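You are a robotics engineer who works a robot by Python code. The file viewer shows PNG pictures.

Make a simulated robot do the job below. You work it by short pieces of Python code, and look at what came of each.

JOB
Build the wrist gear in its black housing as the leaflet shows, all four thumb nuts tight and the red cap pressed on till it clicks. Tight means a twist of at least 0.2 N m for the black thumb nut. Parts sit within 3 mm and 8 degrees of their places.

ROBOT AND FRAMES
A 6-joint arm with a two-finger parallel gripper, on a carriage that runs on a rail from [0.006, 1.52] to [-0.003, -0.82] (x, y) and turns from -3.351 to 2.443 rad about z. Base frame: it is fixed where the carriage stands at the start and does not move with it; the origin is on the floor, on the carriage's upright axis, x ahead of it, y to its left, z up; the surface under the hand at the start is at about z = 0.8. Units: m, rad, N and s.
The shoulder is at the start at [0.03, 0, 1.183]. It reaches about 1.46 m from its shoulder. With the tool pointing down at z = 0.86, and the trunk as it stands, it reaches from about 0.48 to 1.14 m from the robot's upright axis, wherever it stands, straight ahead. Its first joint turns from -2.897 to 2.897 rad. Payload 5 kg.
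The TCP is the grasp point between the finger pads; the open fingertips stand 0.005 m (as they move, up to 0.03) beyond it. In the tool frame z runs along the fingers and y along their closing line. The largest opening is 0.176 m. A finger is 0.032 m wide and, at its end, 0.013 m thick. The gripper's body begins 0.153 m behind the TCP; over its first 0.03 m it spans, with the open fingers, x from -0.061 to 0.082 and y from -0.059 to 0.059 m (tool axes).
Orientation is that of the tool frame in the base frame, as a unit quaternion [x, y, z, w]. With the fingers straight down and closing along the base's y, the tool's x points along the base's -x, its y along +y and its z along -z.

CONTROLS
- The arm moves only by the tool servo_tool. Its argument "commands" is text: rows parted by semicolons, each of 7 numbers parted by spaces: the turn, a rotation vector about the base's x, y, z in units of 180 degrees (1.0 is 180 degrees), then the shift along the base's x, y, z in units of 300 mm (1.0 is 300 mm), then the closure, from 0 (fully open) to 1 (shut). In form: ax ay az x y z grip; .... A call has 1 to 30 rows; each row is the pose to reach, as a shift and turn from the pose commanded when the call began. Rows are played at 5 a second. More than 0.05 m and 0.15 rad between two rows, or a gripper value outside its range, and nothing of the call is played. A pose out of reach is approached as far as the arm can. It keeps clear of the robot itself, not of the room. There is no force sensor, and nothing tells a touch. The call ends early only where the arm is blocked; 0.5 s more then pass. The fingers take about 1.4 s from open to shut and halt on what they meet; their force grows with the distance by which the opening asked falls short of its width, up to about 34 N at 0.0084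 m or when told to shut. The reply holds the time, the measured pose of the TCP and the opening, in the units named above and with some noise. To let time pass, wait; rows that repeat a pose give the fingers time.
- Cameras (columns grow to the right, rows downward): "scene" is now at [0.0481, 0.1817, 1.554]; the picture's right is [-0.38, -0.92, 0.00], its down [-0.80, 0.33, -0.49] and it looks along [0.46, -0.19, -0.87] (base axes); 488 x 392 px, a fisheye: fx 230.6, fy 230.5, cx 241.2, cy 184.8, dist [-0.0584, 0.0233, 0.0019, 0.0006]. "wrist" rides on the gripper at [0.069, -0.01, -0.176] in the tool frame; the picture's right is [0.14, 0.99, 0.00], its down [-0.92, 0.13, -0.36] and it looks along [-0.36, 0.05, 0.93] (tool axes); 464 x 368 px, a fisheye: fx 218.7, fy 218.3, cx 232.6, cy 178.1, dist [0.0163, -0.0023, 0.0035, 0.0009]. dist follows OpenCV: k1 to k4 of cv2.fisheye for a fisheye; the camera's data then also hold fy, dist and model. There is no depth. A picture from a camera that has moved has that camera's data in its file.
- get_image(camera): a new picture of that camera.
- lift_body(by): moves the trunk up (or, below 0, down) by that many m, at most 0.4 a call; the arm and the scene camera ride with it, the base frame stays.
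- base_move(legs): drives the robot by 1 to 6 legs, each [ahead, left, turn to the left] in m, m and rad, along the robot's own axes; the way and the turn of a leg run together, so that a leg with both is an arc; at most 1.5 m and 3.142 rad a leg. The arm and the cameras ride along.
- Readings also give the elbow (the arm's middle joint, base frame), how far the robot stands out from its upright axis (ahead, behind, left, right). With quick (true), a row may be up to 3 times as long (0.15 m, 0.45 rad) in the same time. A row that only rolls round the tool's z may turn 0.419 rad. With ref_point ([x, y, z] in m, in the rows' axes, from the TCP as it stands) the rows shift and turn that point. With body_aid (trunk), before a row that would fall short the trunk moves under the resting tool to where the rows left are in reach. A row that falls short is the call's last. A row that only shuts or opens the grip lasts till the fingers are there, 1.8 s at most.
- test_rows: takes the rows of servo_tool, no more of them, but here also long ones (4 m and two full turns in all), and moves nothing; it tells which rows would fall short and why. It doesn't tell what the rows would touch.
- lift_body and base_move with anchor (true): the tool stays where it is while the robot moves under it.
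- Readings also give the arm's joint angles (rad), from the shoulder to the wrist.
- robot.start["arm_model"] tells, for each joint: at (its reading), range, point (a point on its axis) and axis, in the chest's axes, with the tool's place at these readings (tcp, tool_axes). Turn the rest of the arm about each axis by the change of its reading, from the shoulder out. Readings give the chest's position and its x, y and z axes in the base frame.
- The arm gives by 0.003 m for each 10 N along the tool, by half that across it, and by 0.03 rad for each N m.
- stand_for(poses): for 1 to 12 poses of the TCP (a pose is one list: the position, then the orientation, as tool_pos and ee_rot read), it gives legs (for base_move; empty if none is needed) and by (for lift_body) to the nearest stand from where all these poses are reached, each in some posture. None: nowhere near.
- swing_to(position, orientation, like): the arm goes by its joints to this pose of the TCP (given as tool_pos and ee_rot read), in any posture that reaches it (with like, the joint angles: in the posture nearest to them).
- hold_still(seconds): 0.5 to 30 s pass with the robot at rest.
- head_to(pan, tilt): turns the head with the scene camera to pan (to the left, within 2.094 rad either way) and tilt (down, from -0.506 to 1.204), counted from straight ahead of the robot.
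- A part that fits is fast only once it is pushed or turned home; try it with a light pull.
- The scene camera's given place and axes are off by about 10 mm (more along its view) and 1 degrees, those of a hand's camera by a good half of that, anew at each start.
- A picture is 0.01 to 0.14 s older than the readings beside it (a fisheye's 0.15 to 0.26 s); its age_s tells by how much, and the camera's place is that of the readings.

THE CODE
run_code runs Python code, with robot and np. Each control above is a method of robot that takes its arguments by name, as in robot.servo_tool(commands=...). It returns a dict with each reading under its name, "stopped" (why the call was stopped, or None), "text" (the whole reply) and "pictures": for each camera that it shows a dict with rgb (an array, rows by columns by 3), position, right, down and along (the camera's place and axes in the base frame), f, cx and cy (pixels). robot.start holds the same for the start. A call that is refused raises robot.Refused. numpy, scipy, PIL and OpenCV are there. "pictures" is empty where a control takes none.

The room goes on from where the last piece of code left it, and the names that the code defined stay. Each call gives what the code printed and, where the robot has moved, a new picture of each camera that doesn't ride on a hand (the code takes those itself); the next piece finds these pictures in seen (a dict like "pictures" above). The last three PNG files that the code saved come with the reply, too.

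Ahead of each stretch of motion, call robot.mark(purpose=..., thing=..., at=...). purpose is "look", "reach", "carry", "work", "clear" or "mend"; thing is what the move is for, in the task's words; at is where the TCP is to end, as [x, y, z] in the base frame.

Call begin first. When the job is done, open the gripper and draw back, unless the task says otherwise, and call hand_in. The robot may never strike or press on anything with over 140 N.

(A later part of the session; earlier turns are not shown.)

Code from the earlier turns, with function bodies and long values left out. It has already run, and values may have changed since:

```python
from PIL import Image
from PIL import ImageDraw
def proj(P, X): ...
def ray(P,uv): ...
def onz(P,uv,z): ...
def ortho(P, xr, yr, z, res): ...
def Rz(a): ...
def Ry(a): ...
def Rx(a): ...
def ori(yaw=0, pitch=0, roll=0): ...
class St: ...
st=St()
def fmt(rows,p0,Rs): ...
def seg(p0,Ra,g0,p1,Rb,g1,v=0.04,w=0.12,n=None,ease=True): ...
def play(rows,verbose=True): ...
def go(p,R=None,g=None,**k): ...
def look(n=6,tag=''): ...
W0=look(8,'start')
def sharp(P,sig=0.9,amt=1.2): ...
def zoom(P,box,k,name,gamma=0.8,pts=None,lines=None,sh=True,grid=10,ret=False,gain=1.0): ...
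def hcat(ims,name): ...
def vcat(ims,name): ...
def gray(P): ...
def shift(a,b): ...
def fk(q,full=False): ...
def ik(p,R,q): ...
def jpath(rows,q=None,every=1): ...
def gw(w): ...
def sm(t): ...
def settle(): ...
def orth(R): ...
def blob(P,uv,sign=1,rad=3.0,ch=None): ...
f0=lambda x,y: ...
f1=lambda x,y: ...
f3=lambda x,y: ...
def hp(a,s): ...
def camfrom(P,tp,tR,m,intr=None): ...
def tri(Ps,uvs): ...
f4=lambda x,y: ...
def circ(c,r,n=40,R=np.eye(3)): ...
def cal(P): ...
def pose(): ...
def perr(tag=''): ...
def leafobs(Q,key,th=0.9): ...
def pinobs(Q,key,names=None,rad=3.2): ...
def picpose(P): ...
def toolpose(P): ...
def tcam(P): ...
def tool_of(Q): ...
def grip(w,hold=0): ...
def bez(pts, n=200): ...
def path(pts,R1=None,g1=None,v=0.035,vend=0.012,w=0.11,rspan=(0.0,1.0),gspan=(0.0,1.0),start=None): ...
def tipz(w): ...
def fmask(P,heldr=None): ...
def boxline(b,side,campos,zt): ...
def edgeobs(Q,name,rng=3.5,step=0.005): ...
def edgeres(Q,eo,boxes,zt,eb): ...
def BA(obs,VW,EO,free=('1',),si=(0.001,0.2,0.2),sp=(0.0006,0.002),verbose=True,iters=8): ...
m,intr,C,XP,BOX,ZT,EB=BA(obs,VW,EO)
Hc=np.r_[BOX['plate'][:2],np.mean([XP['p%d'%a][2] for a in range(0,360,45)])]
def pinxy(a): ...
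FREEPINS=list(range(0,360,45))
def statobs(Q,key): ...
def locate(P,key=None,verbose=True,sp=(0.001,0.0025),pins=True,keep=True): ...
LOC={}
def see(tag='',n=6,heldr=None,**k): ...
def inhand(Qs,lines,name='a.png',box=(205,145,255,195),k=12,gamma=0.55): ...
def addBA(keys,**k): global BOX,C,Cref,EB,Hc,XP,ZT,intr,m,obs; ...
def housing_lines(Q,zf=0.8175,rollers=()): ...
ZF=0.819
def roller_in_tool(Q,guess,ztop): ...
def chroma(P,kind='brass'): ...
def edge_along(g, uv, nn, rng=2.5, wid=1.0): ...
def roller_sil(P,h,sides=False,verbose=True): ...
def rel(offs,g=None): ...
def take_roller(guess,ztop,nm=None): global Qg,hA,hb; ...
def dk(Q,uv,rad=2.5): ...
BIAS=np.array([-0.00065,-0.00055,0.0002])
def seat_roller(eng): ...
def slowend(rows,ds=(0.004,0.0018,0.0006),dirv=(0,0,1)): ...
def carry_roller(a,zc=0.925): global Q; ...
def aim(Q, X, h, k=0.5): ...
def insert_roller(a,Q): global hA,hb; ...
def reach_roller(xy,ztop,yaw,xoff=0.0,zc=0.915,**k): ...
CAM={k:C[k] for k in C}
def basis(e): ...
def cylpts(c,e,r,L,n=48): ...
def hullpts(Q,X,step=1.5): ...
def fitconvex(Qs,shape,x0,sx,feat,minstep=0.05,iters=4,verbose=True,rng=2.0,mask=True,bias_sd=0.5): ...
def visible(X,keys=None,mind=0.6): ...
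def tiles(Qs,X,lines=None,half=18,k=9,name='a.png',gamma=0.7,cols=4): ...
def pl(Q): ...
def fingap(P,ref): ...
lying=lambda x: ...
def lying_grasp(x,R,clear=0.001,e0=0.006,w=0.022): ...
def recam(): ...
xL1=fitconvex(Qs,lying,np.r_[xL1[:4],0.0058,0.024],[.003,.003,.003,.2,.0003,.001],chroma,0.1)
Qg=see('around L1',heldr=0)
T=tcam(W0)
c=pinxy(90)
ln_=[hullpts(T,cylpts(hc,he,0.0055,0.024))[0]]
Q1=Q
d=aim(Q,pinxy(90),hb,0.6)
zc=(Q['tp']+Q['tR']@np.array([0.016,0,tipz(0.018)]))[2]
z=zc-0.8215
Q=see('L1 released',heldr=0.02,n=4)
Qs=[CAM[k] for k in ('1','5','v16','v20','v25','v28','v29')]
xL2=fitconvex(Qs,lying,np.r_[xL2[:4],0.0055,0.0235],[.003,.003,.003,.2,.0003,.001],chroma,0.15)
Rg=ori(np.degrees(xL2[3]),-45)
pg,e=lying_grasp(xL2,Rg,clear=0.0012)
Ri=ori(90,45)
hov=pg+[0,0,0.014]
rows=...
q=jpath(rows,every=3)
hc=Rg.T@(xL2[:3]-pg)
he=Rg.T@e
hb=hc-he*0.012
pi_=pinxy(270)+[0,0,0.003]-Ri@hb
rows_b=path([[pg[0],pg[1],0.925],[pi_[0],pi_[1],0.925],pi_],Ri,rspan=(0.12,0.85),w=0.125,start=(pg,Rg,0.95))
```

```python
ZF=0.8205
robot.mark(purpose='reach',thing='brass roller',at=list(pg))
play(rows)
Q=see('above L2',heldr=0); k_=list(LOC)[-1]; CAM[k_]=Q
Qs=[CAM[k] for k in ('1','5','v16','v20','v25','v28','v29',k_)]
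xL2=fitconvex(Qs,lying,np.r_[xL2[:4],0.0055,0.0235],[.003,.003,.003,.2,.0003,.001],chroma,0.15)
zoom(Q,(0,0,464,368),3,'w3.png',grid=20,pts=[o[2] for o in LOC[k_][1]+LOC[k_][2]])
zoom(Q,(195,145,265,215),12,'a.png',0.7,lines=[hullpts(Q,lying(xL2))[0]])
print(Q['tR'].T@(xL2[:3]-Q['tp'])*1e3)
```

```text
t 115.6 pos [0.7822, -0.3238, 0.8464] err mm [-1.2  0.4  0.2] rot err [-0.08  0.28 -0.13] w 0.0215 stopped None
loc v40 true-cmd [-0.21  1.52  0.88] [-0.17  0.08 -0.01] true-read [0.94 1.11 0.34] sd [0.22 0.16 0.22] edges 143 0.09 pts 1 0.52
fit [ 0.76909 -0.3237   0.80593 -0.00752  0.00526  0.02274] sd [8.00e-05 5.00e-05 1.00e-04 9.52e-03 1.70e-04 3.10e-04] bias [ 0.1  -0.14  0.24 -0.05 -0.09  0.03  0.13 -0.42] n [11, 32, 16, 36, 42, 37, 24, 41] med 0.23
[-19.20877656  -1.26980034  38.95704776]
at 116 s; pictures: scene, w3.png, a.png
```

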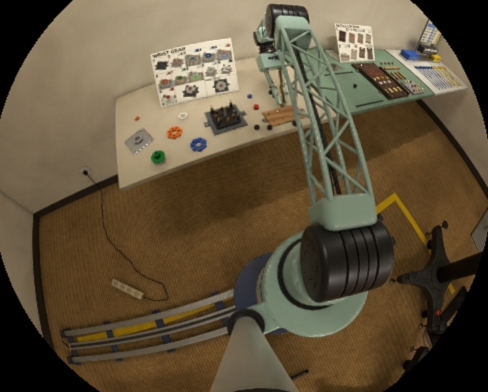

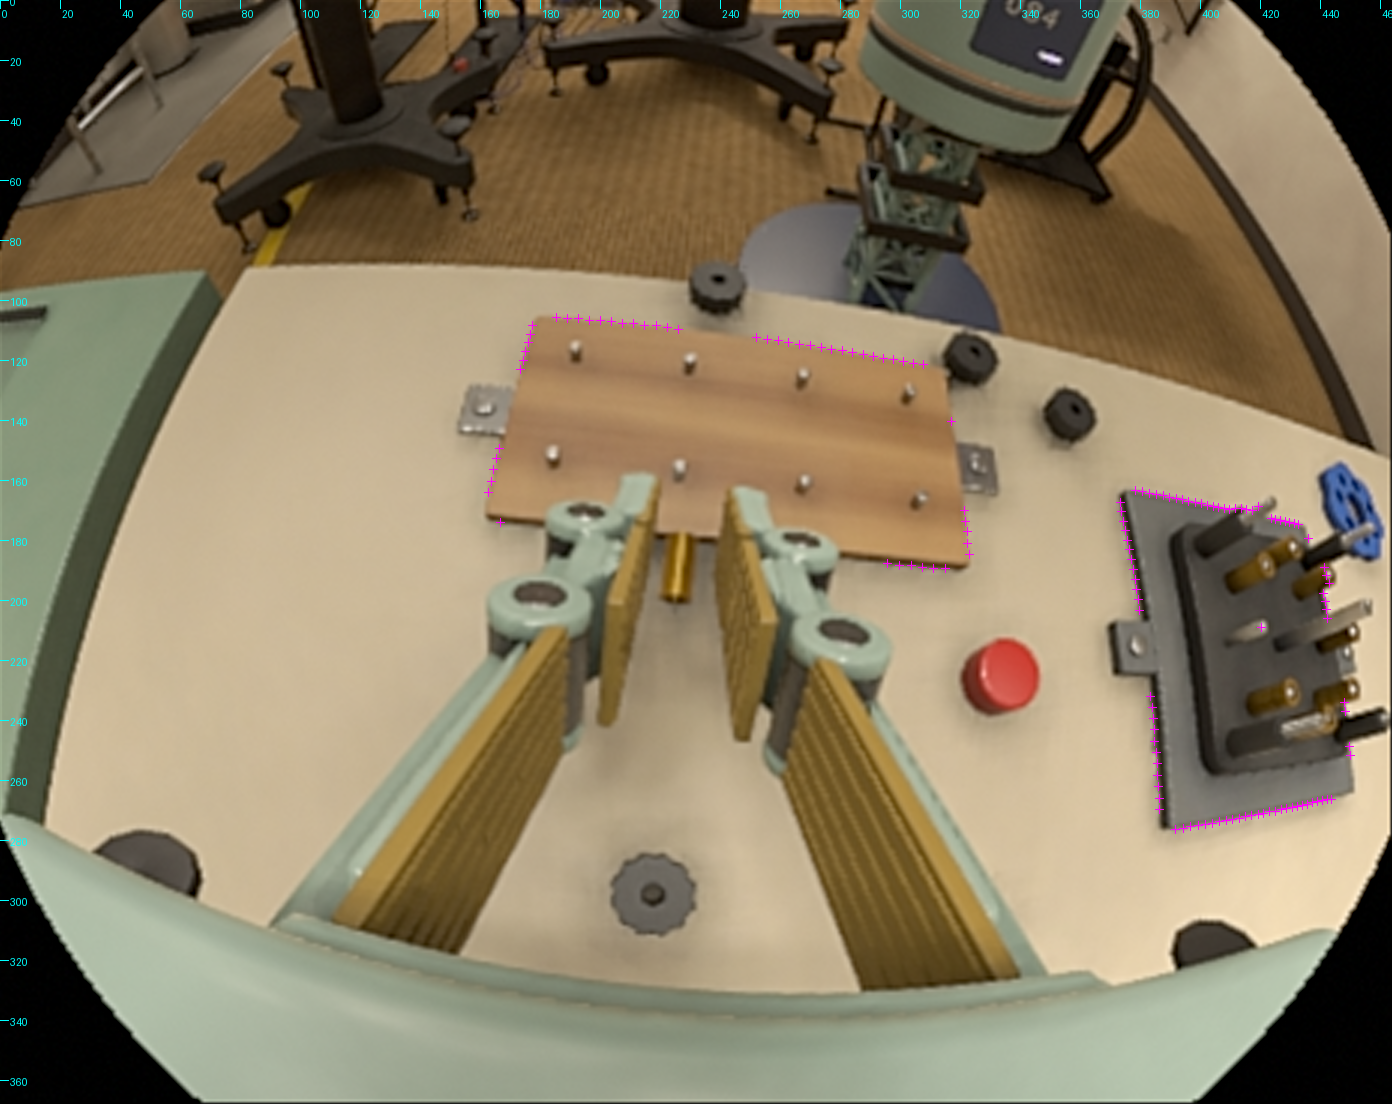

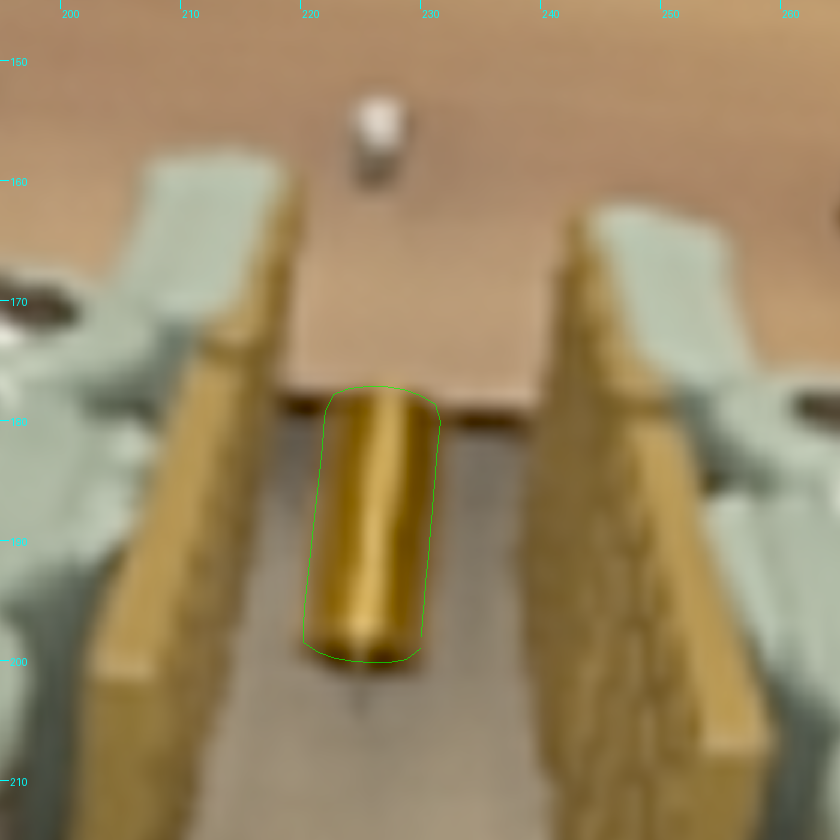

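```python
addBA(['v37','v40','v25'],iters=4,sp=(0.0007,0.002)); recam()
Qs=[CAM[k] for k in ('1','5','v16','v20','v25','v28','v29','v40')]
xL2=fitconvex(Qs,lying,np.r_[xL2[:4],0.0055,0.0235],[.003,.003,.003,.2,.0003,.001],chroma,0.15); xL2[2]=0.5*(xL2[2]+xL1[2])
Q=CAM['v40']; Rg=ori(np.degrees(xL2[3]),-45); pg,e=lying_grasp(xL2,Rg,clear=0.0012); e_=Q['tp']-st.p; print(e_)
tg=pg-0.6*e_-0.4*BIAS
play([(tg+[0,0,z],Rg,st.g) for z in (0.008,0.0035,0.001,0)])
Qg=see('around L2',heldr=0); CAM[list(LOC)[-1]]=Qg
hc=Qg['tR'].T@(xL2[:3]-Qg['tp']); zc=(Qg['tp']+Qg['tR']@np.array([-0.016,0,tipz(0.022)]))[2]
print('corner z',zc,'centre in tool',hc*1e3)
if abs(hc[1])<0.0012 and zc<0.8022:
    grip(0.004,1)
    he=Qg['tR'].T@e; hc[1]=0; he[1]=0; he/=np.linalg.norm(he); hb=hc-0.012*he
    pi_=pinxy(270)+[0,0,0.0035]-Ri@hb-BIAS
    robot.mark(purpose='carry',thing='brass roller',at=list(pi_-[0,0,0.02]))
    play(slowend(path([[st.p[0],st.p[1],0.925],[pi_[0],pi_[1],0.925],pi_],Ri,rspan=(0.12,0.85),w=0.12)))
    FREEPINS.remove(270)
    Q=see('L2 over pin',heldr=0.02); k_=list(LOC)[-1]; CAM[k_]=Q
    print('to pin',np.round((pinxy(270)-(Q['tp']+Q['tR']@hb))*1e3,2),'axis',np.round(Q['tR']@he,3))
    T=tcam(W0); c=pinxy(270)
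    ln_=[hullpts(T,cylpts(hc,he,0.0055,0.024))[0]]
    hcat([zoom(Qg,(205,140,255,205),12,'',0.7,ret=True,lines=ln_),zoom(Q,(205,140,255,205),12,'',0.6,ret=True,lines=ln_+[proj(Q,circ(c,0.0025)),proj(Q,circ([c[0],c[1],ZF],0.0025))])],'a.png')
    zoom(Q,(0,0,464,368),3,'w3.png',grid=20,pts=[o[2] for o in LOC[k_][1]+LOC[k_][2]])
```

```text
m mm [ 5.45  2.88 -2.1 ] +- [0.26 0.16 0.53] deg [-0.026  0.541 -0.032] +- [0.05  0.054 0.042] intr [-0.0004  0.0745  0.1511] chi2 416.7
0 [0.54 0.67 0.13] [0.023 0.057 0.029] n 44 med 0.107 edge 170 0.165
1 [-1.68 -0.99 -0.08] [-0.152  0.618  0.028] n 56 med 0.101 edge 176 0.098
2 [0.29 0.43 0.26] [-0.121  0.173 -0.2  ] n 44 med 0.043 edge 0 
3 [-0.06 -0.17 -0.1 ] [ 0.071 -0.031 -0.023] n 42 med 0.057 edge 83 0.097
4 [-0.07 -0.27  0.22] [-0.034 -0.071 -0.055] n 21 med 0.066 edge 66 0.05
5 [-0.22 -1.15 -0.28] [ 0.017  0.022 -0.018] n 12 med 0.028 edge 74 0.066
v12 [-0.11  0.26 -0.17] [-0.022 -0.011  0.008] n 13 med 0.054 edge 64 0.072
v16 [-0.39  0.13 -0.18] [ 0.023 -0.14   0.022] n 20 med 0.063 edge 132 0.059
v21 [-0.08 -0.3   0.36] [0.037 0.026 0.026] n 22 med 0.047 edge 79 0.042
v25 [ 0.09  0.04 -0.78] [0.033 0.042 0.052] n 3 med 0.452 edge 125 0.079
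v29 [-0.21 -0.05  0.14] [-0.026 -0.002 -0.018] n 4 med 0.054 edge 108 0.084
v35 [ 0.08 -0.42 -0.07] [-0.02   0.029 -0.038] n 29 med 0.037 edge 109 0.091
v37 [-0.19 -0.15 -0.1 ] [-0.042  0.079  0.112] n 34 med 0.053 edge 67 0.063
v40 [0.33 0.99 0.53] [-0.097  0.005  0.039] n 1 med 0.327 edge 143 0.089
f 0.25 dz 0.0249 tip [16.   0.2  3. ] {'board': array([ 706.93, -302.96,   -5.56,   50.38,   95.26,  805.79]), 'plate': array([787.93, -33.96,  -5.16,  79.82,  79.84, 805.29])} zt 0.8018 +- 0.0005 eb 0.24
Hc [ 0.78792835 -0.03395568  0.84236846]
fit [ 0.76893 -0.32397  0.80584 -0.00742  0.00527  0.02281] sd [8.00e-05 4.00e-05 1.00e-04 8.05e-03 1.70e-04 3.00e-04] bias [ 0.07 -0.14  0.19 -0.07 -0.08  0.09  0.11 -0.39] n [11, 32, 16, 36, 42, 37, 24, 41] med 0.22
[-0.00046306  0.00123656  0.0008806 ]
t 117.3 pos [0.784, -0.325, 0.8318] err mm [ 0.2 -0.4  0.2] rot err [-0.07  0.03 -0.04] w 0.0215 stopped None
loc v41 true-cmd [-0.03 -0.06  0.06] [-0.14 -0.01  0.09] true-read [-0.23  0.34 -0.19] sd [0.2  0.15 0.2 ] edges 130 0.08 pts 1 0.26
corner z 0.80064733776714 centre in tool [-7.62248881  0.66446215 28.61680622]
t 118.8 pos [0.784, -0.3251, 0.8317] err mm [ 0.2 -0.5  0.1] rot err [-0.07  0.03 -0.04] w 0.0112 stopped None
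t 124.3 pos [0.7887, -0.1015, 0.8723] err mm [ 0.3 -0.5 -0.2] rot err [-0.1   0.18 -0.01] w 0.0112 stopped None
loc v42 true-cmd [ 0.2  -0.99  0.34] [0.16 0.23 0.05] true-read [ 0.26 -0.52  0.15] sd [0.11 0.11 0.11] edges 77 0.13 pts 36 0.13
to pin [-0.72  0.36 -3.71] axis [ 0.004 -0.003  1.   ]
at 125 s; pictures: scene, a.png, w3.png
```

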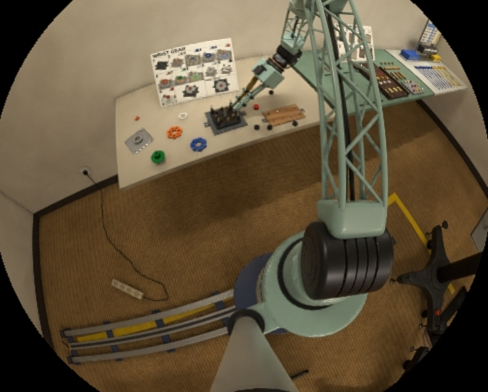

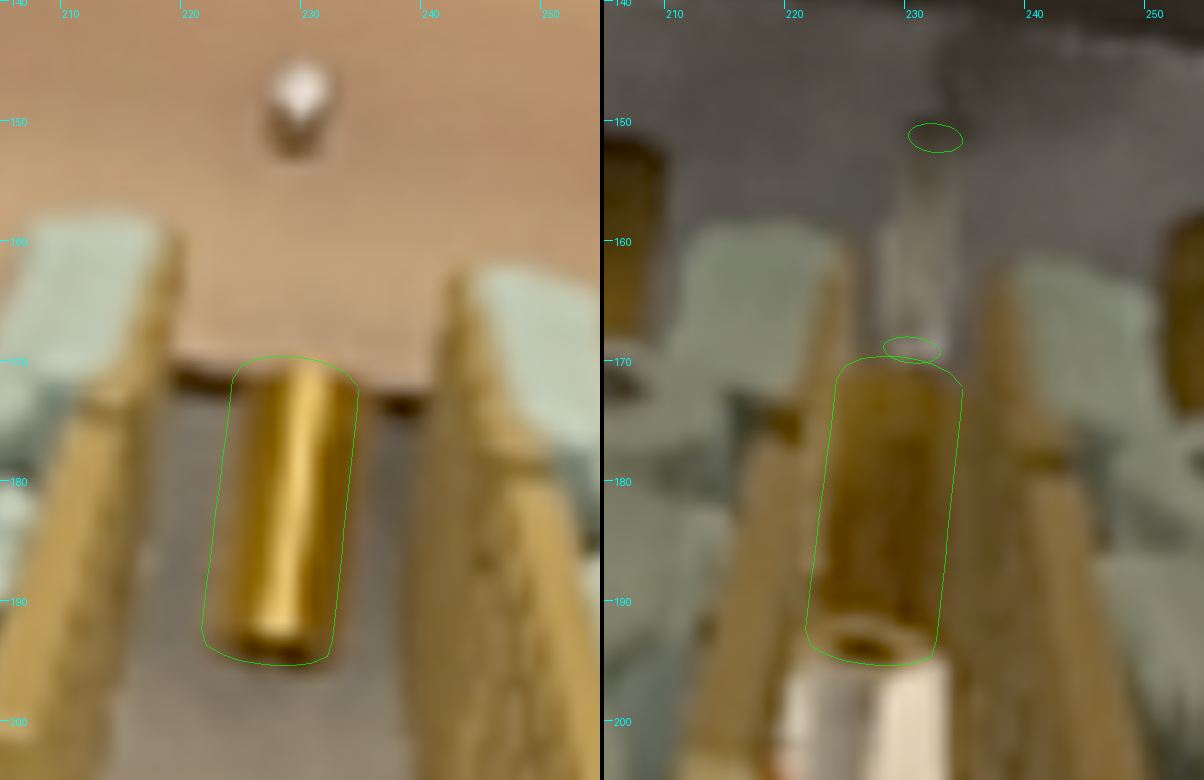

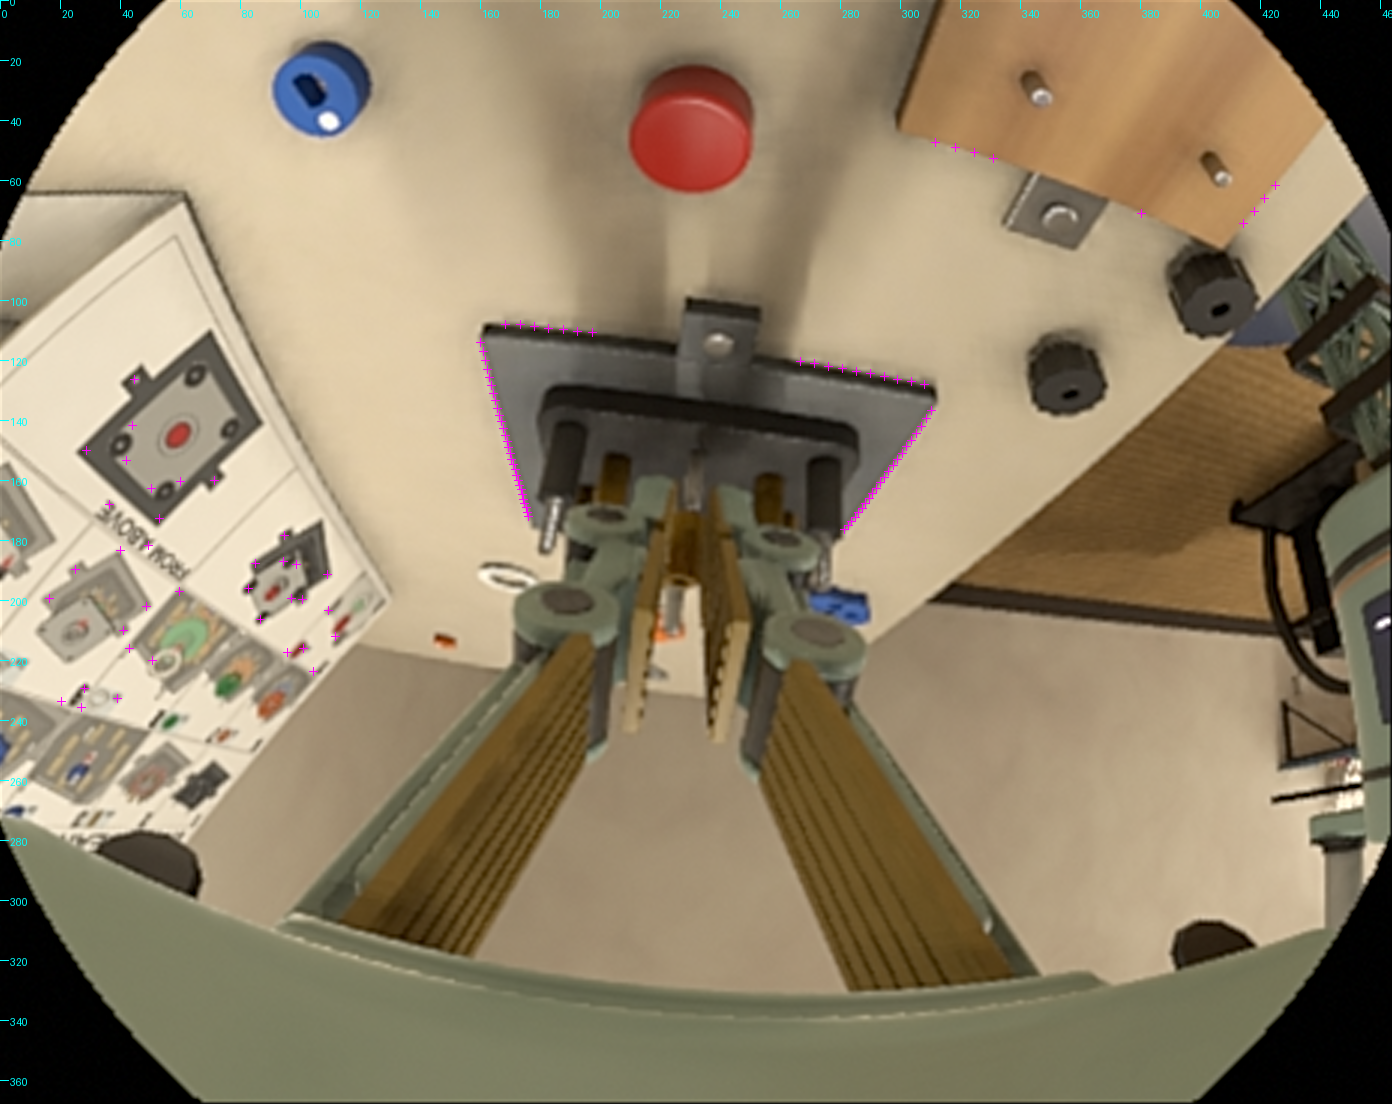

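```python
Q1=Q; d=aim(Q,pinxy(270),hb,0.7); print(d*1e3)
rel([[d[0],d[1],d[2]+z] for z in (0.002,0.001,-0.0005,-0.003,-0.006)])
Q=see('L2 on pin',heldr=0.02,n=12); k_=list(LOC)[-1]; CAM[k_]=Q
print('to pin',np.round((pinxy(270)-(Q['tp']+Q['tR']@hb))*1e3,2))
hcat([zoom(q,(205,140,255,205),12,'',0.6,ret=True,gain=1.4,lines=ln_+[proj(q,circ(c,0.0025)),proj(q,circ([c[0],c[1],ZF],0.0025))]) for q in (Q1,Q)],'a.png')
E1=onz(Q1,np.array([108.,32]),0.81); print(E1,visible(E1))
def orthotile(Q,c,z,half=0.02,res=0.0001,gamma=0.7,lines=None,gain=1.0,sh=True):
    xr=(c[0]-half,c[0]+half); yr=(c[1]-half,c[1]+half)
    a=ortho(sharp(Q,0.9,0.8) if sh else Q,xr,yr,z,res); a=np.clip(a*gain/255,0,1)**gamma*255; im=Image.fromarray(a.astype(np.uint8)); d=ImageDraw.Draw(im,'RGBA')
    if lines:
        for L in lines: d.line([((yr[1]-p[1])/res,(xr[1]-p[0])/res) for p in L],fill=(0,255,0,170))
    return im
def orthos(Qs,c,z,name,cols=4,**k):
    ims=[orthotile(Q,c,z,**k) for Q in Qs]; return vcat([hcat(ims[i:i+cols],None) for i in range(0,len(ims),cols)],name)
orthos([CAM[k] for k in ('3','5','v19','v20','v25','v28','v42',k_)],E1,0.810,'b.png',half=0.018)
```

```text
[-0.46478055  0.23048849 -3.66966391]
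t 126.0 pos [0.7863, -0.1017, 0.8623] err mm [-1.6 -0.9 -0.5] rot err [-0.03  0.02 -0.26] w 0.0112 stopped None
loc v43 true-cmd [-0.39 -1.14 -0.16] [ 0.13  0.13 -0.07] true-read [ 1.21 -0.24  0.38] sd [0.12 0.11 0.11] edges 73 0.18 pts 34 0.13
to pin [0.23 0.3  6.47]
[ 0.89235838 -0.20839904  0.81      ] [('0', 0.55), ('5', 0.33), ('v09', 0.32), ('v10', 0.32), ('v11', 0.32), ('v19', 0.26), ('v20', 0.26), ('v21', 0.32), ('v22', 0.32), ('v23', 0.32), ('v24', 0.31), ('v25', 0.31), ('v28', 0.34), ('v29', 0.33), ('v30', 0.33), ('v31', 0.33), ('v32', 0.33), ('v33', 0.32), ('v34', 0.32), ('v42', 0.18), ('v43', 0.17)]
at 127 s; pictures: scene, a.png, b.png
```

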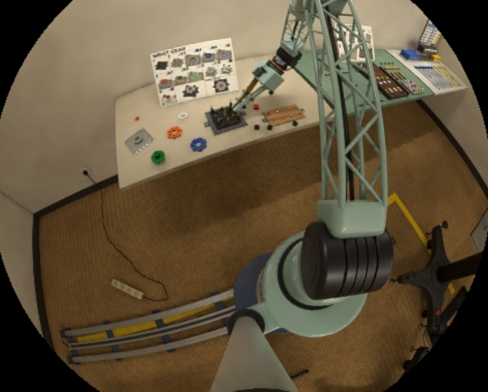

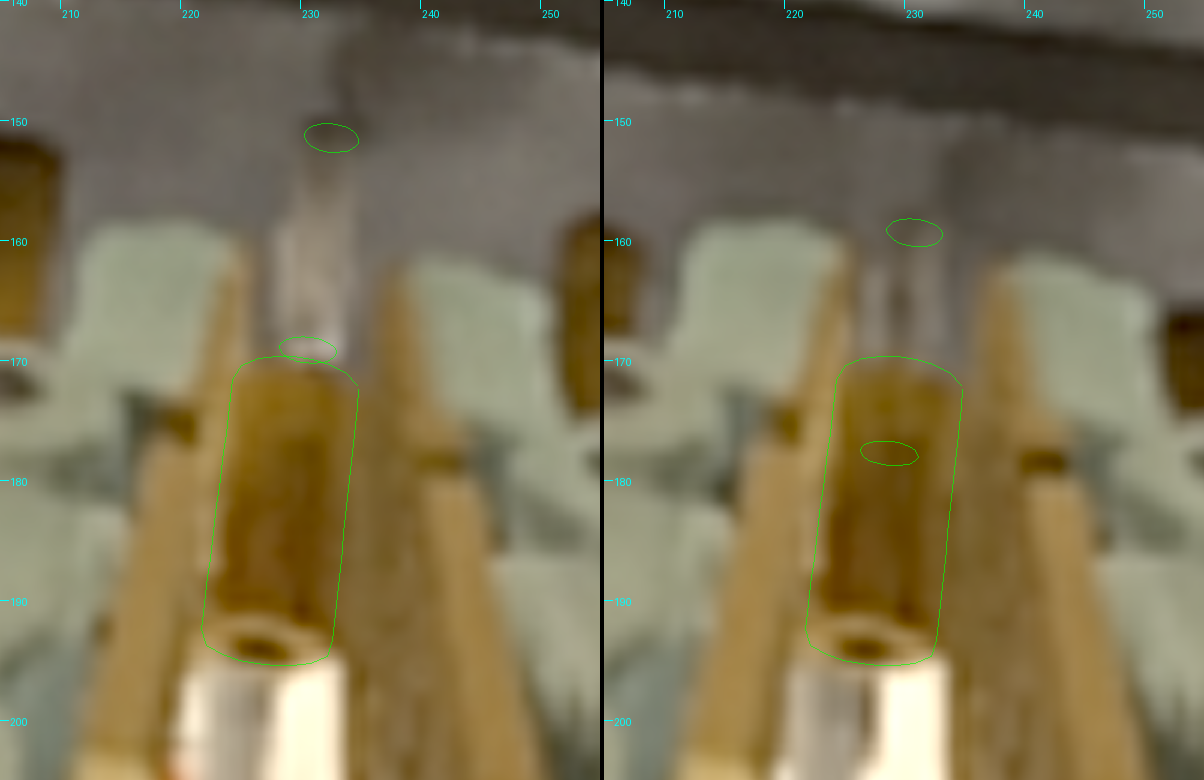

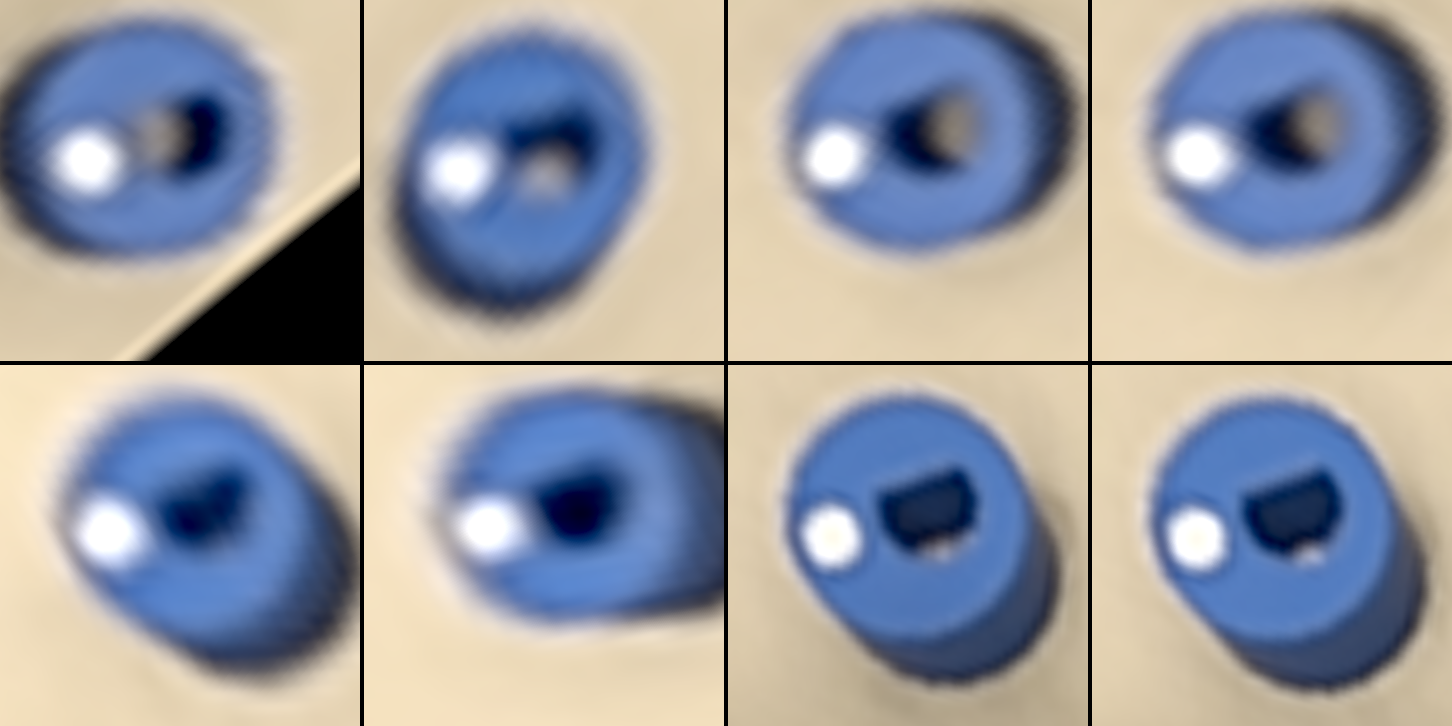

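```python
zc=(Q['tp']+Q['tR']@np.array([0.016,0,tipz(0.018)]))[2]; z=zc-0.8222; print(zc,z)
rel([[0,0,-z*f] for f in (.3,.7,1)])
robot.mark(purpose='clear',thing='brass roller',at=[st.p[0],st.p[1],0.92]); grip(0.018)
Q=see('L2 released',heldr=0.02,n=12); k_=list(LOC)[-1]; CAM[k_]=Q
zoom(Q,(205,140,255,225),10,'a.png',0.6,gain=1.4,lines=[proj(Q,circ(c,0.0058)),proj(Q,circ([c[0],c[1],ZF],0.0058))])
St_=np.r_[Hc[:2],0.873]
ks=['1','3','4','5','v12','v16','v17','v21','v24','v29','v34','v35','v36','v37','v39','v40']
tiles([CAM[k] for k in ks],St_,[circ(St_,0.005)],half=14,k=12,name='b.png',gamma=0.9)
```

```text
0.8318384759534638 0.009638475953463788
t 127.4 pos [0.7879, -0.1013, 0.8538] err mm [ 0.  -0.5  0.6] rot err [0.18 0.26 0.02] w 0.0112 stopped None
t 127.9 pos [0.7878, -0.1012, 0.8538] err mm [-0.1 -0.4  0.6] rot err [ 0.    0.14 -0.12] w 0.0177 stopped None
loc v44 true-cmd [-0.3  -1.25  0.6 ] [0.2  0.21 0.05] true-read [-0.21 -0.75  0.  ] sd [0.11 0.11 0.11] edges 64 0.15 pts 33 0.12
at 128 s; pictures: scene, a.png, b.png
```

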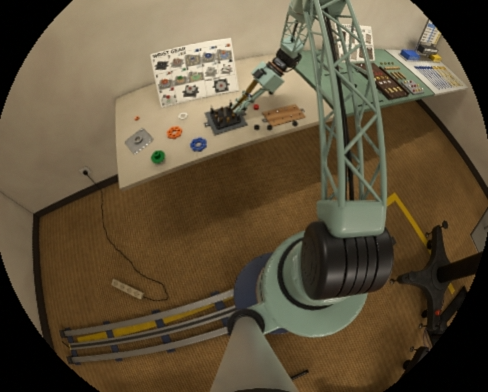

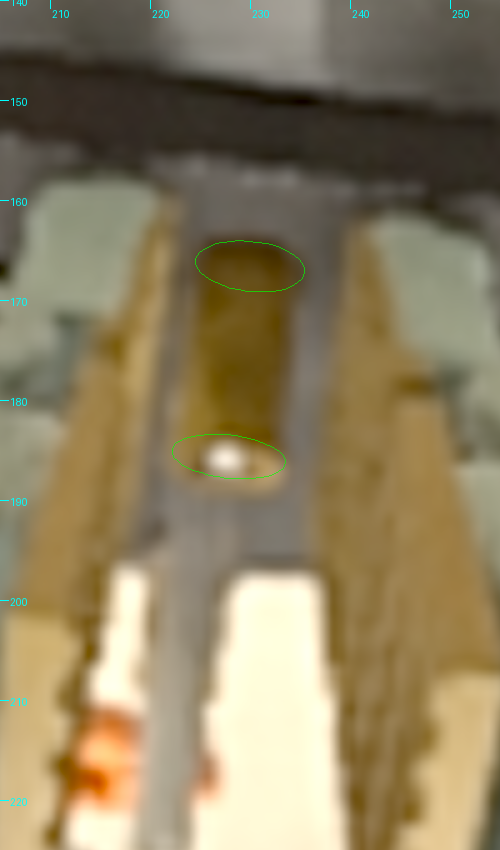

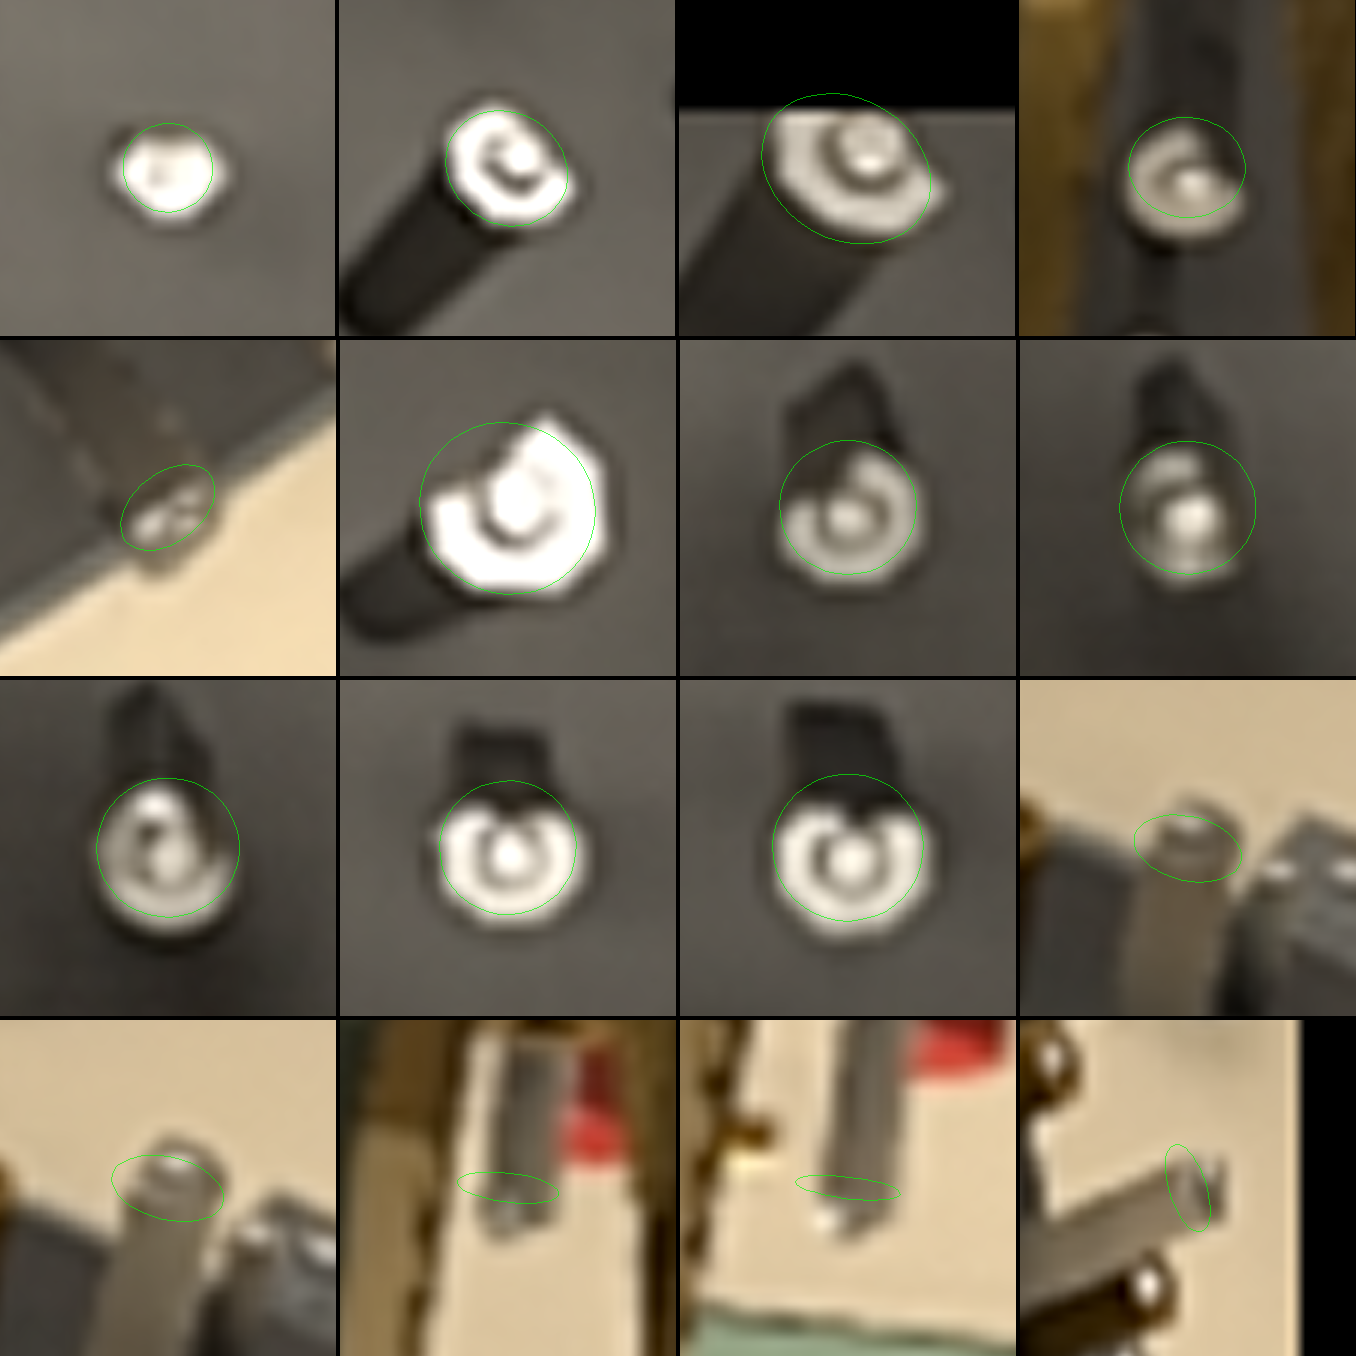

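```python
ZS=0.8755
def dshape(c,r,f,ang,n=60):
    a0=np.arccos(f/r); a=np.radians(ang)+np.linspace(a0,2*np.pi-a0,n); P=np.stack([c[0]+r*np.cos(a),c[1]+r*np.sin(a),0*a+c[2]],1); return np.vstack([P,P[:1]])
St_=np.r_[Hc[:2],ZS]; yawH=np.degrees(BOX['plate'][2])
ims=[orthotile(CAM[k],St_,ZS,half=0.010,res=0.00006,gamma=0.9,lines=[dshape(St_,0.005,0.0025,180+yawH)]) for k in ('1','3','v16','v17','v24','v29','v33','v34')]
ims+=[orthotile(CAM[k],St_,ZF,half=0.010,res=0.00006,gamma=0.7,gain=1.5,lines=[dshape(St_,0.005,0.0025,180+yawH)]) for k in ('v12','v17','v29','v34')]
vcat([hcat(ims[i:i+4],None) for i in range(0,12,4)],'a.png')
upright=lambda x:cylpts(np.r_[x[:2],(x[2]+x[3])/2],np.array([0,0,1.]),x[4],x[3]-x[2])
Qs=[CAM[k] for k in ('3','5','v20','v23','v25','v28','v29','v42','v43','v44')]
xE=fitconvex(Qs,upright,np.r_[0.8955,-0.2055,0.8,0.8085,0.012],[.003,.003,.0005,.002,.001],lambda P:chroma(P,'blue'),0.1,rng=3,mask=False)
tiles(Qs,np.r_[xE[:2],0.805],lambda Q:[hullpts(Q,upright(xE))[0],proj(Q,circ(np.r_[xE[:2],xE[3]],xE[4]))],half=22,k=7,name='b.png',cols=5)
```

```text
fit [ 0.89644 -0.20732  0.80104  0.8085   0.01176] sd [5.0e-05 4.0e-05 1.1e-04 1.1e-04 1.6e-04] bias [-0.42 -0.34 -0.37 -0.33 -0.44 -0.54 -0.53  0.13  0.12  0.1 ] n [30, 35, 43, 37, 34, 30, 34, 64, 66, 68] med 0.23
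at 128 s; pictures: a.png, b.png
```

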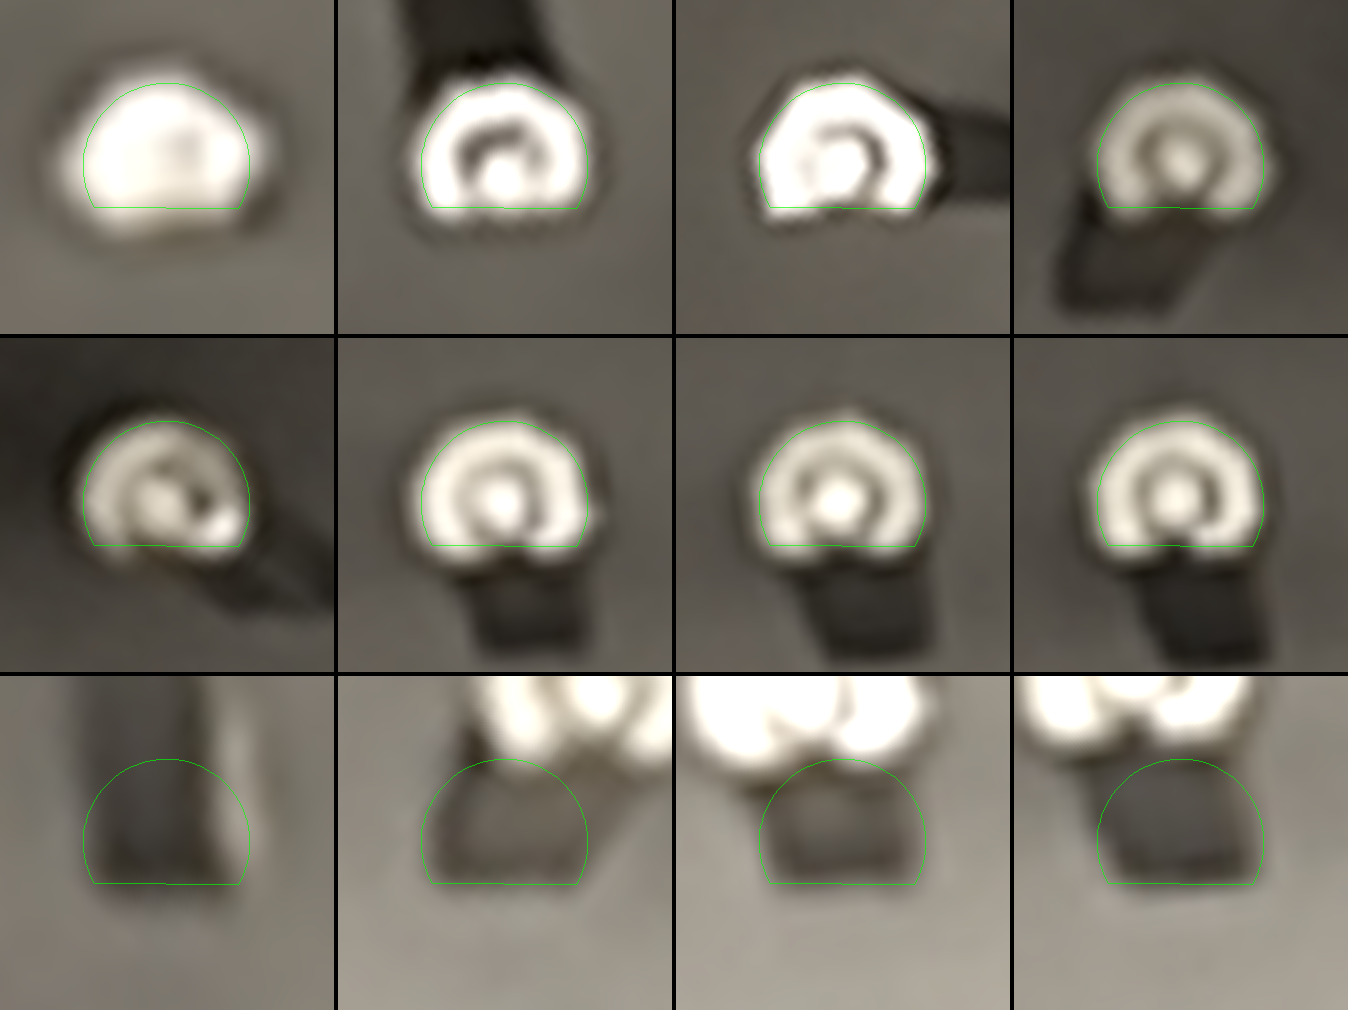

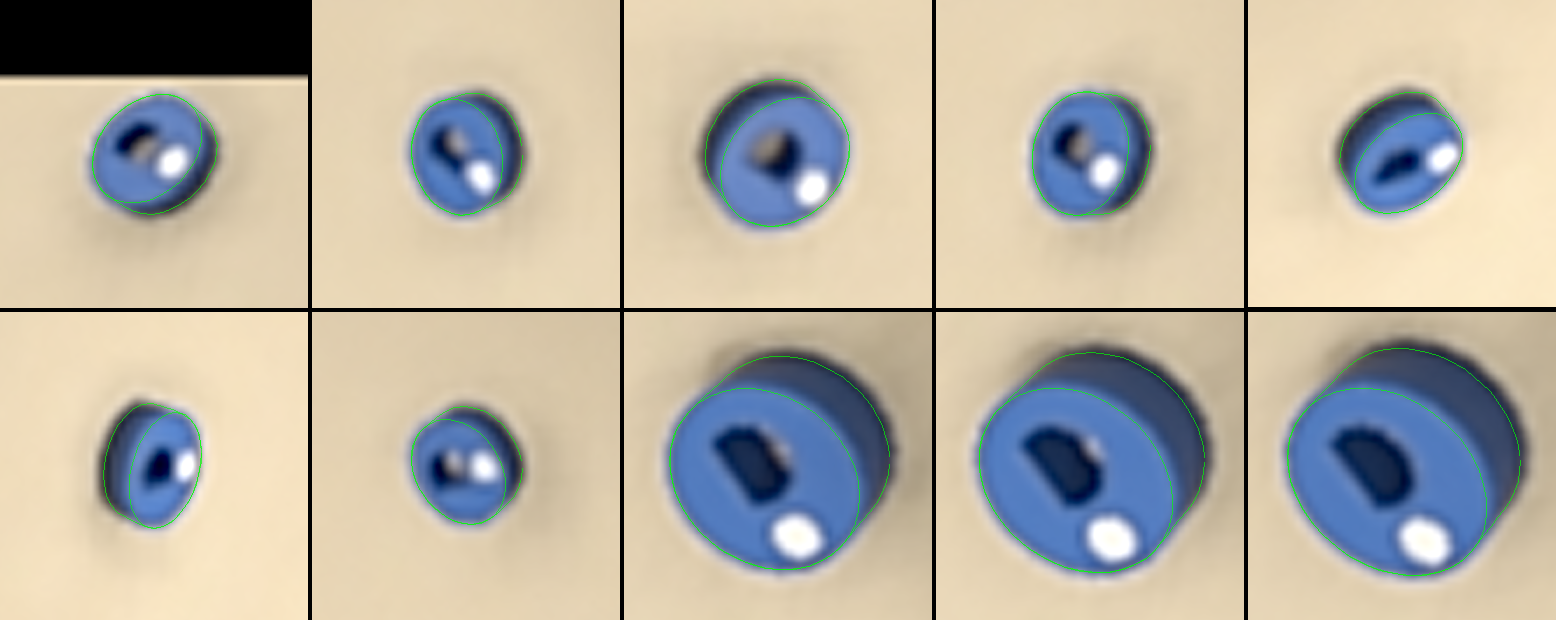

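```python
def fitcontour(Qs,cfun,x0,sx,feats,iters=4,rng=2.0,verbose=True,mask=None,sig=0.3,bias_sd=0.3):
    # cfun(x,Q) -> list of (feature key, points Nx3, outward normals Nx3, use flags or None); feats: key -> (fn, minstep)
    x0=np.array(x0,float); sx=np.array(sx,float); nx=len(x0); fk_=sorted(feats); x=np.r_[x0,np.zeros(len(fk_))]
    G=[{k:feats[k][0](Q).astype(np.float32) for k in feats} for Q in Qs]; FM=[mask(Q) if mask else None for Q in Qs]
    for it in range(iters):
        E=[]
        for Q,g,fm in zip(Qs,G,FM):
            Eq=[]
            for key,X,N,use in cfun(x[:nx],Q):
                p=proj(Q,X); tg=np.cross(N,Q.get('up',np.array([0,0,1.]))); t=proj(Q,X+tg*1e-4)-p; t/=np.linalg.norm(t,axis=1)[:,None]; n=np.stack([t[:,1],-t[:,0]],1)
                n*=np.sign(((proj(Q,X+N*1e-4)-p)*n).sum(1))[:,None]; I=[]; pp=[]
                for i,(a,b) in enumerate(zip(p,n)):
                    if use is not None and not use[i]: continue
                    if not(4<a[0]<459 and 4<a[1]<363) or (fm is not None and not fm[int(round(a[1])),int(round(a[0]))]): continue
                    o,stp=edge_along(g[key],a,b,rng,0.4)
                    if stp>feats[key][1] and abs(o)<rng: I.append(i); pp.append(a+o*b)
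                Eq.append((np.array(I,int),np.array(pp).reshape(-1,2),n[I]))
            E.append(Eq)
        def f(x):
            r=[]
            for Q,Eq in zip(Qs,E):
                for (key,X,N,use),(I,pp,n) in zip(cfun(x[:nx],Q),Eq): r.append(((pp-proj(Q,X[I]))*n).sum(1)-x[nx+fk_.index(key)])
            return np.concatenate(r)
        wv=np.ones(len(f(x)))
        for j in range(4):
            F=lambda x:np.r_[f(x)*wv/sig,(x[:nx]-x0)/sx,x[nx:]/bias_sd]
            r0=F(x); stp=np.r_[sx*1e-3,np.ones(len(fk_))*1e-2]; J=np.stack([(F(x+d)-r0)/d.sum() for d in np.diag(stp)],1)
            x=x-np.linalg.lstsq(J,r0,rcond=None)[0]; e=f(x); wv=1/np.sqrt(1+(e/sig)**2)
    sd=np.sqrt(np.diag(np.linalg.inv(J.T@J)))
    if verbose: print('fit',np.round(x[:nx],5).tolist(),'sd',np.round(sd[:nx],5).tolist(),'bias',dict(zip(fk_,np.round(x[nx:],2).tolist())),'n',[[len(a[0]) for a in Eq] for Eq in E],'med',np.round(np.median(np.abs(e)),2))
    return x[:nx]
def ring(c,r,n=40,a0=0,a1=2*np.pi):
    a=a0+(np.arange(n)+.5)/n*(a1-a0); N=np.stack([np.cos(a),np.sin(a),0*a],1); return np.array(c)+r*N,N
def uvec(a): return np.array([np.cos(np.radians(a)),np.sin(np.radians(a)),0])
def dcont(c,r,f,ang):
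    a0=np.arccos(f/r)+0.2; X,N=ring(c,r,22,np.radians(ang)+a0,np.radians(ang)+2*np.pi-a0); h=np.sqrt(r*r-f*f)-0.0009
    Xf=np.array(c)+uvec(ang)*f+np.linspace(-h,h,8)[:,None]*uvec(ang+90); return np.vstack([X,Xf]),np.vstack([N,np.tile(uvec(ang),(8,1))])
chB=lambda P:np.asarray(P['rgb'],np.float32)[...,2]/255; chR=lambda P:np.asarray(P['rgb'],np.float32)[...,0]/255; chG=lambda P:np.asarray(P['rgb'],np.float32)[...,1]/255
def ecc1(x,Q):
    c=x[:3]; Xo,No=ring(c,x[3]); far=No@(Q['position']-c)<0
    Xh,Nh=dcont(c+[x[4],x[5],0],x[6],x[7],x[8]); Xd,Nd=ring(c+[x[9],x[10],0.0003],x[11],14)
    return [('rimfar',Xo,No,far),('rimnear',Xo,No,~far),('hole',Xh,Nh,None),('dot',Xd,Nd,None)]
feats={'rimfar':(lambda P:-chR(P),0.1),'rimnear':(chB,0.1),'hole':(lambda P:-chB(P),0.1),'dot':(chR,0.1)}
Qs=[CAM[k] for k in ('v42','v43','v44','v20','v23','3')]
xe=fitcontour(Qs,ecc1,[xE[0],xE[1],0.8086,0.012,0.001,-0.003,0.0052,0.003,18,-0.002,0.008,0.003],[.002,.002,.001,.0005,.002,.002,.0005,.001,10,.002,.002,.001],feats)
print('offset',np.hypot(xe[4],xe[5]),np.degrees(np.arctan2(-xe[5],-xe[4])),'dot',np.hypot(xe[9],xe[10]),np.degrees(np.arctan2(xe[10],xe[9])),'dot from hole',np.degrees(np.arctan2(xe[10]-xe[5],xe[9]-xe[4])))
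c=xe[:3]; L=[circ(c,xe[3]),dshape(c+[xe[4],xe[5],0],xe[6],xe[7],xe[8]),circ(c+[xe[9],xe[10],0],xe[11])]
orthos(Qs[:3],c,xe[2],'a.png',half=0.016,res=0.00007,lines=L)
```

```text
fit [0.89648, -0.20726, 0.8081, 0.01231, 0.00126, -0.00205, 0.00505, 0.00273, 18.58309, -0.00211, 0.00735, 0.00254] sd [6e-05, 5e-05, 6e-05, 0.0001, 9e-05, 6e-05, 0.00011, 0.00016, 1.34285, 8e-05, 7e-05, 0.00014] bias {'dot': 0.21, 'hole': -0.0, 'rimfar': 0.14, 'rimnear': -0.23} n [[20, 17, 30, 14], [20, 17, 30, 14], [20, 17, 30, 14], [19, 18, 30, 14], [20, 15, 30, 14], [12, 16, 30, 14]] med 0.12
offset 0.002407354714048251 121.52902022326987 dot 0.0076456201479293395 106.00381845645323 dot from hole 109.70348267671099
at 128 s; pictures: a.png
```

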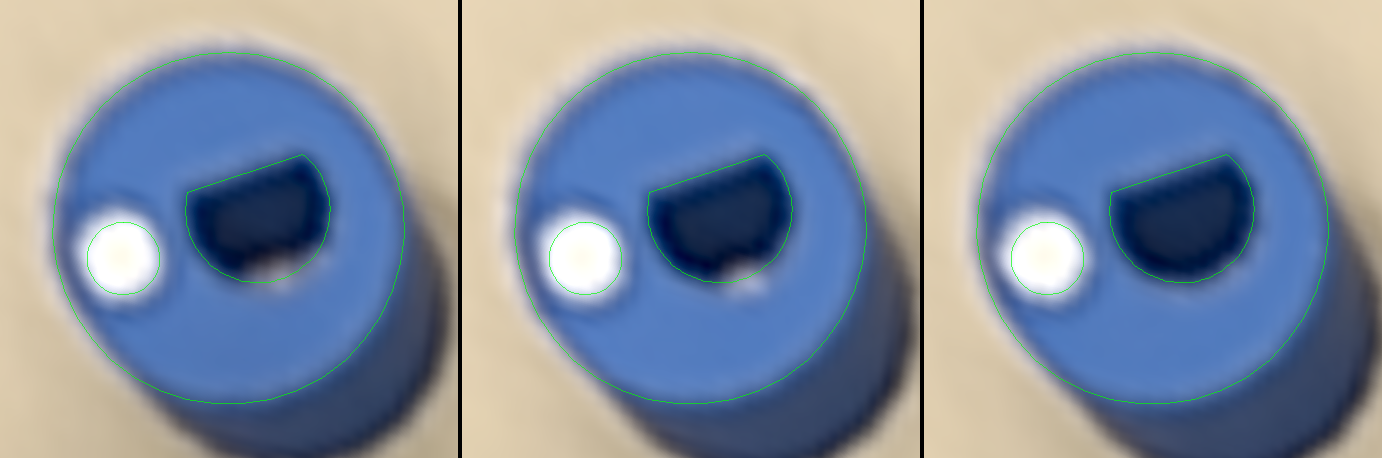

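```python
thE=107.5; cE=np.array([0.89646,-0.20728,0.8083]); ECC=0.0025
Rg=ori(thE); pg=np.r_[cE[:2],0.8017+tipz(0.036)]+Rg@np.array([0.001,0,0])*0-BIAS
rows=slowend(path([[st.p[0],st.p[1],0.91],[pg[0],pg[1],0.90],pg],Rg,gw(0.036),rspan=(0.12,0.75),gspan=(0.2,0.6)),(0.005,0.002,0.0005))
jpath(rows,every=4)
robot.mark(purpose='reach',thing='blue eccentric',at=list(pg))
play(rows)
Qg=see('around blue ecc',heldr=0,n=12); k_=list(LOC)[-1]; CAM[k_]=Qg
print('centre in tool',Qg['tR'].T@(cE-Qg['tp'])*1e3,'tip z',Qg['tp'][2]-tipz(0.036))
def ecclines(c,th,flat=-90,ecc=ECC): 
    return [circ(c,0.012),dshape(c-ecc*uvec(th),0.0053,0.0033,th+flat),circ(c+0.0076*uvec(th),0.0027)]
zoom(Qg,(195,140,265,210),14,'a.png',0.7,lines=[proj(Qg,l) for l in ecclines(cE,thE)])
```

```text
0 [ 0.42  0.99  0.    1.66  0.83  1.06 -2.63]  
4 [ 0.34  0.9   0.    1.59  0.52  0.91 -2.43]  
8 [ 0.24  0.9   0.    1.52  0.05  0.74 -2.14]  
12 [ 0.24  0.98  0.    1.49  0.    0.67 -2.11]  
14 [ 0.24  0.98  0.    1.49  0.    0.67 -2.11]  
t 131.7 pos [0.896, -0.2071, 0.8294] err mm [-1.1 -0.4 -0.1] rot err [ 0.16  0.02 -0.  ] w 0.0364 stopped None
loc v45 true-cmd [-1.52 -0.69  0.58] [ 0.32 -0.   -0.11] true-read [-0.41 -0.22  0.65] sd [0.11 0.15 0.09] edges 114 0.07 pts 4 0.14
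centre in tool [ 0.24286518 -0.83839599 21.75371882] tip z 0.8020816570517375
at 132 s; pictures: scene, a.png
```

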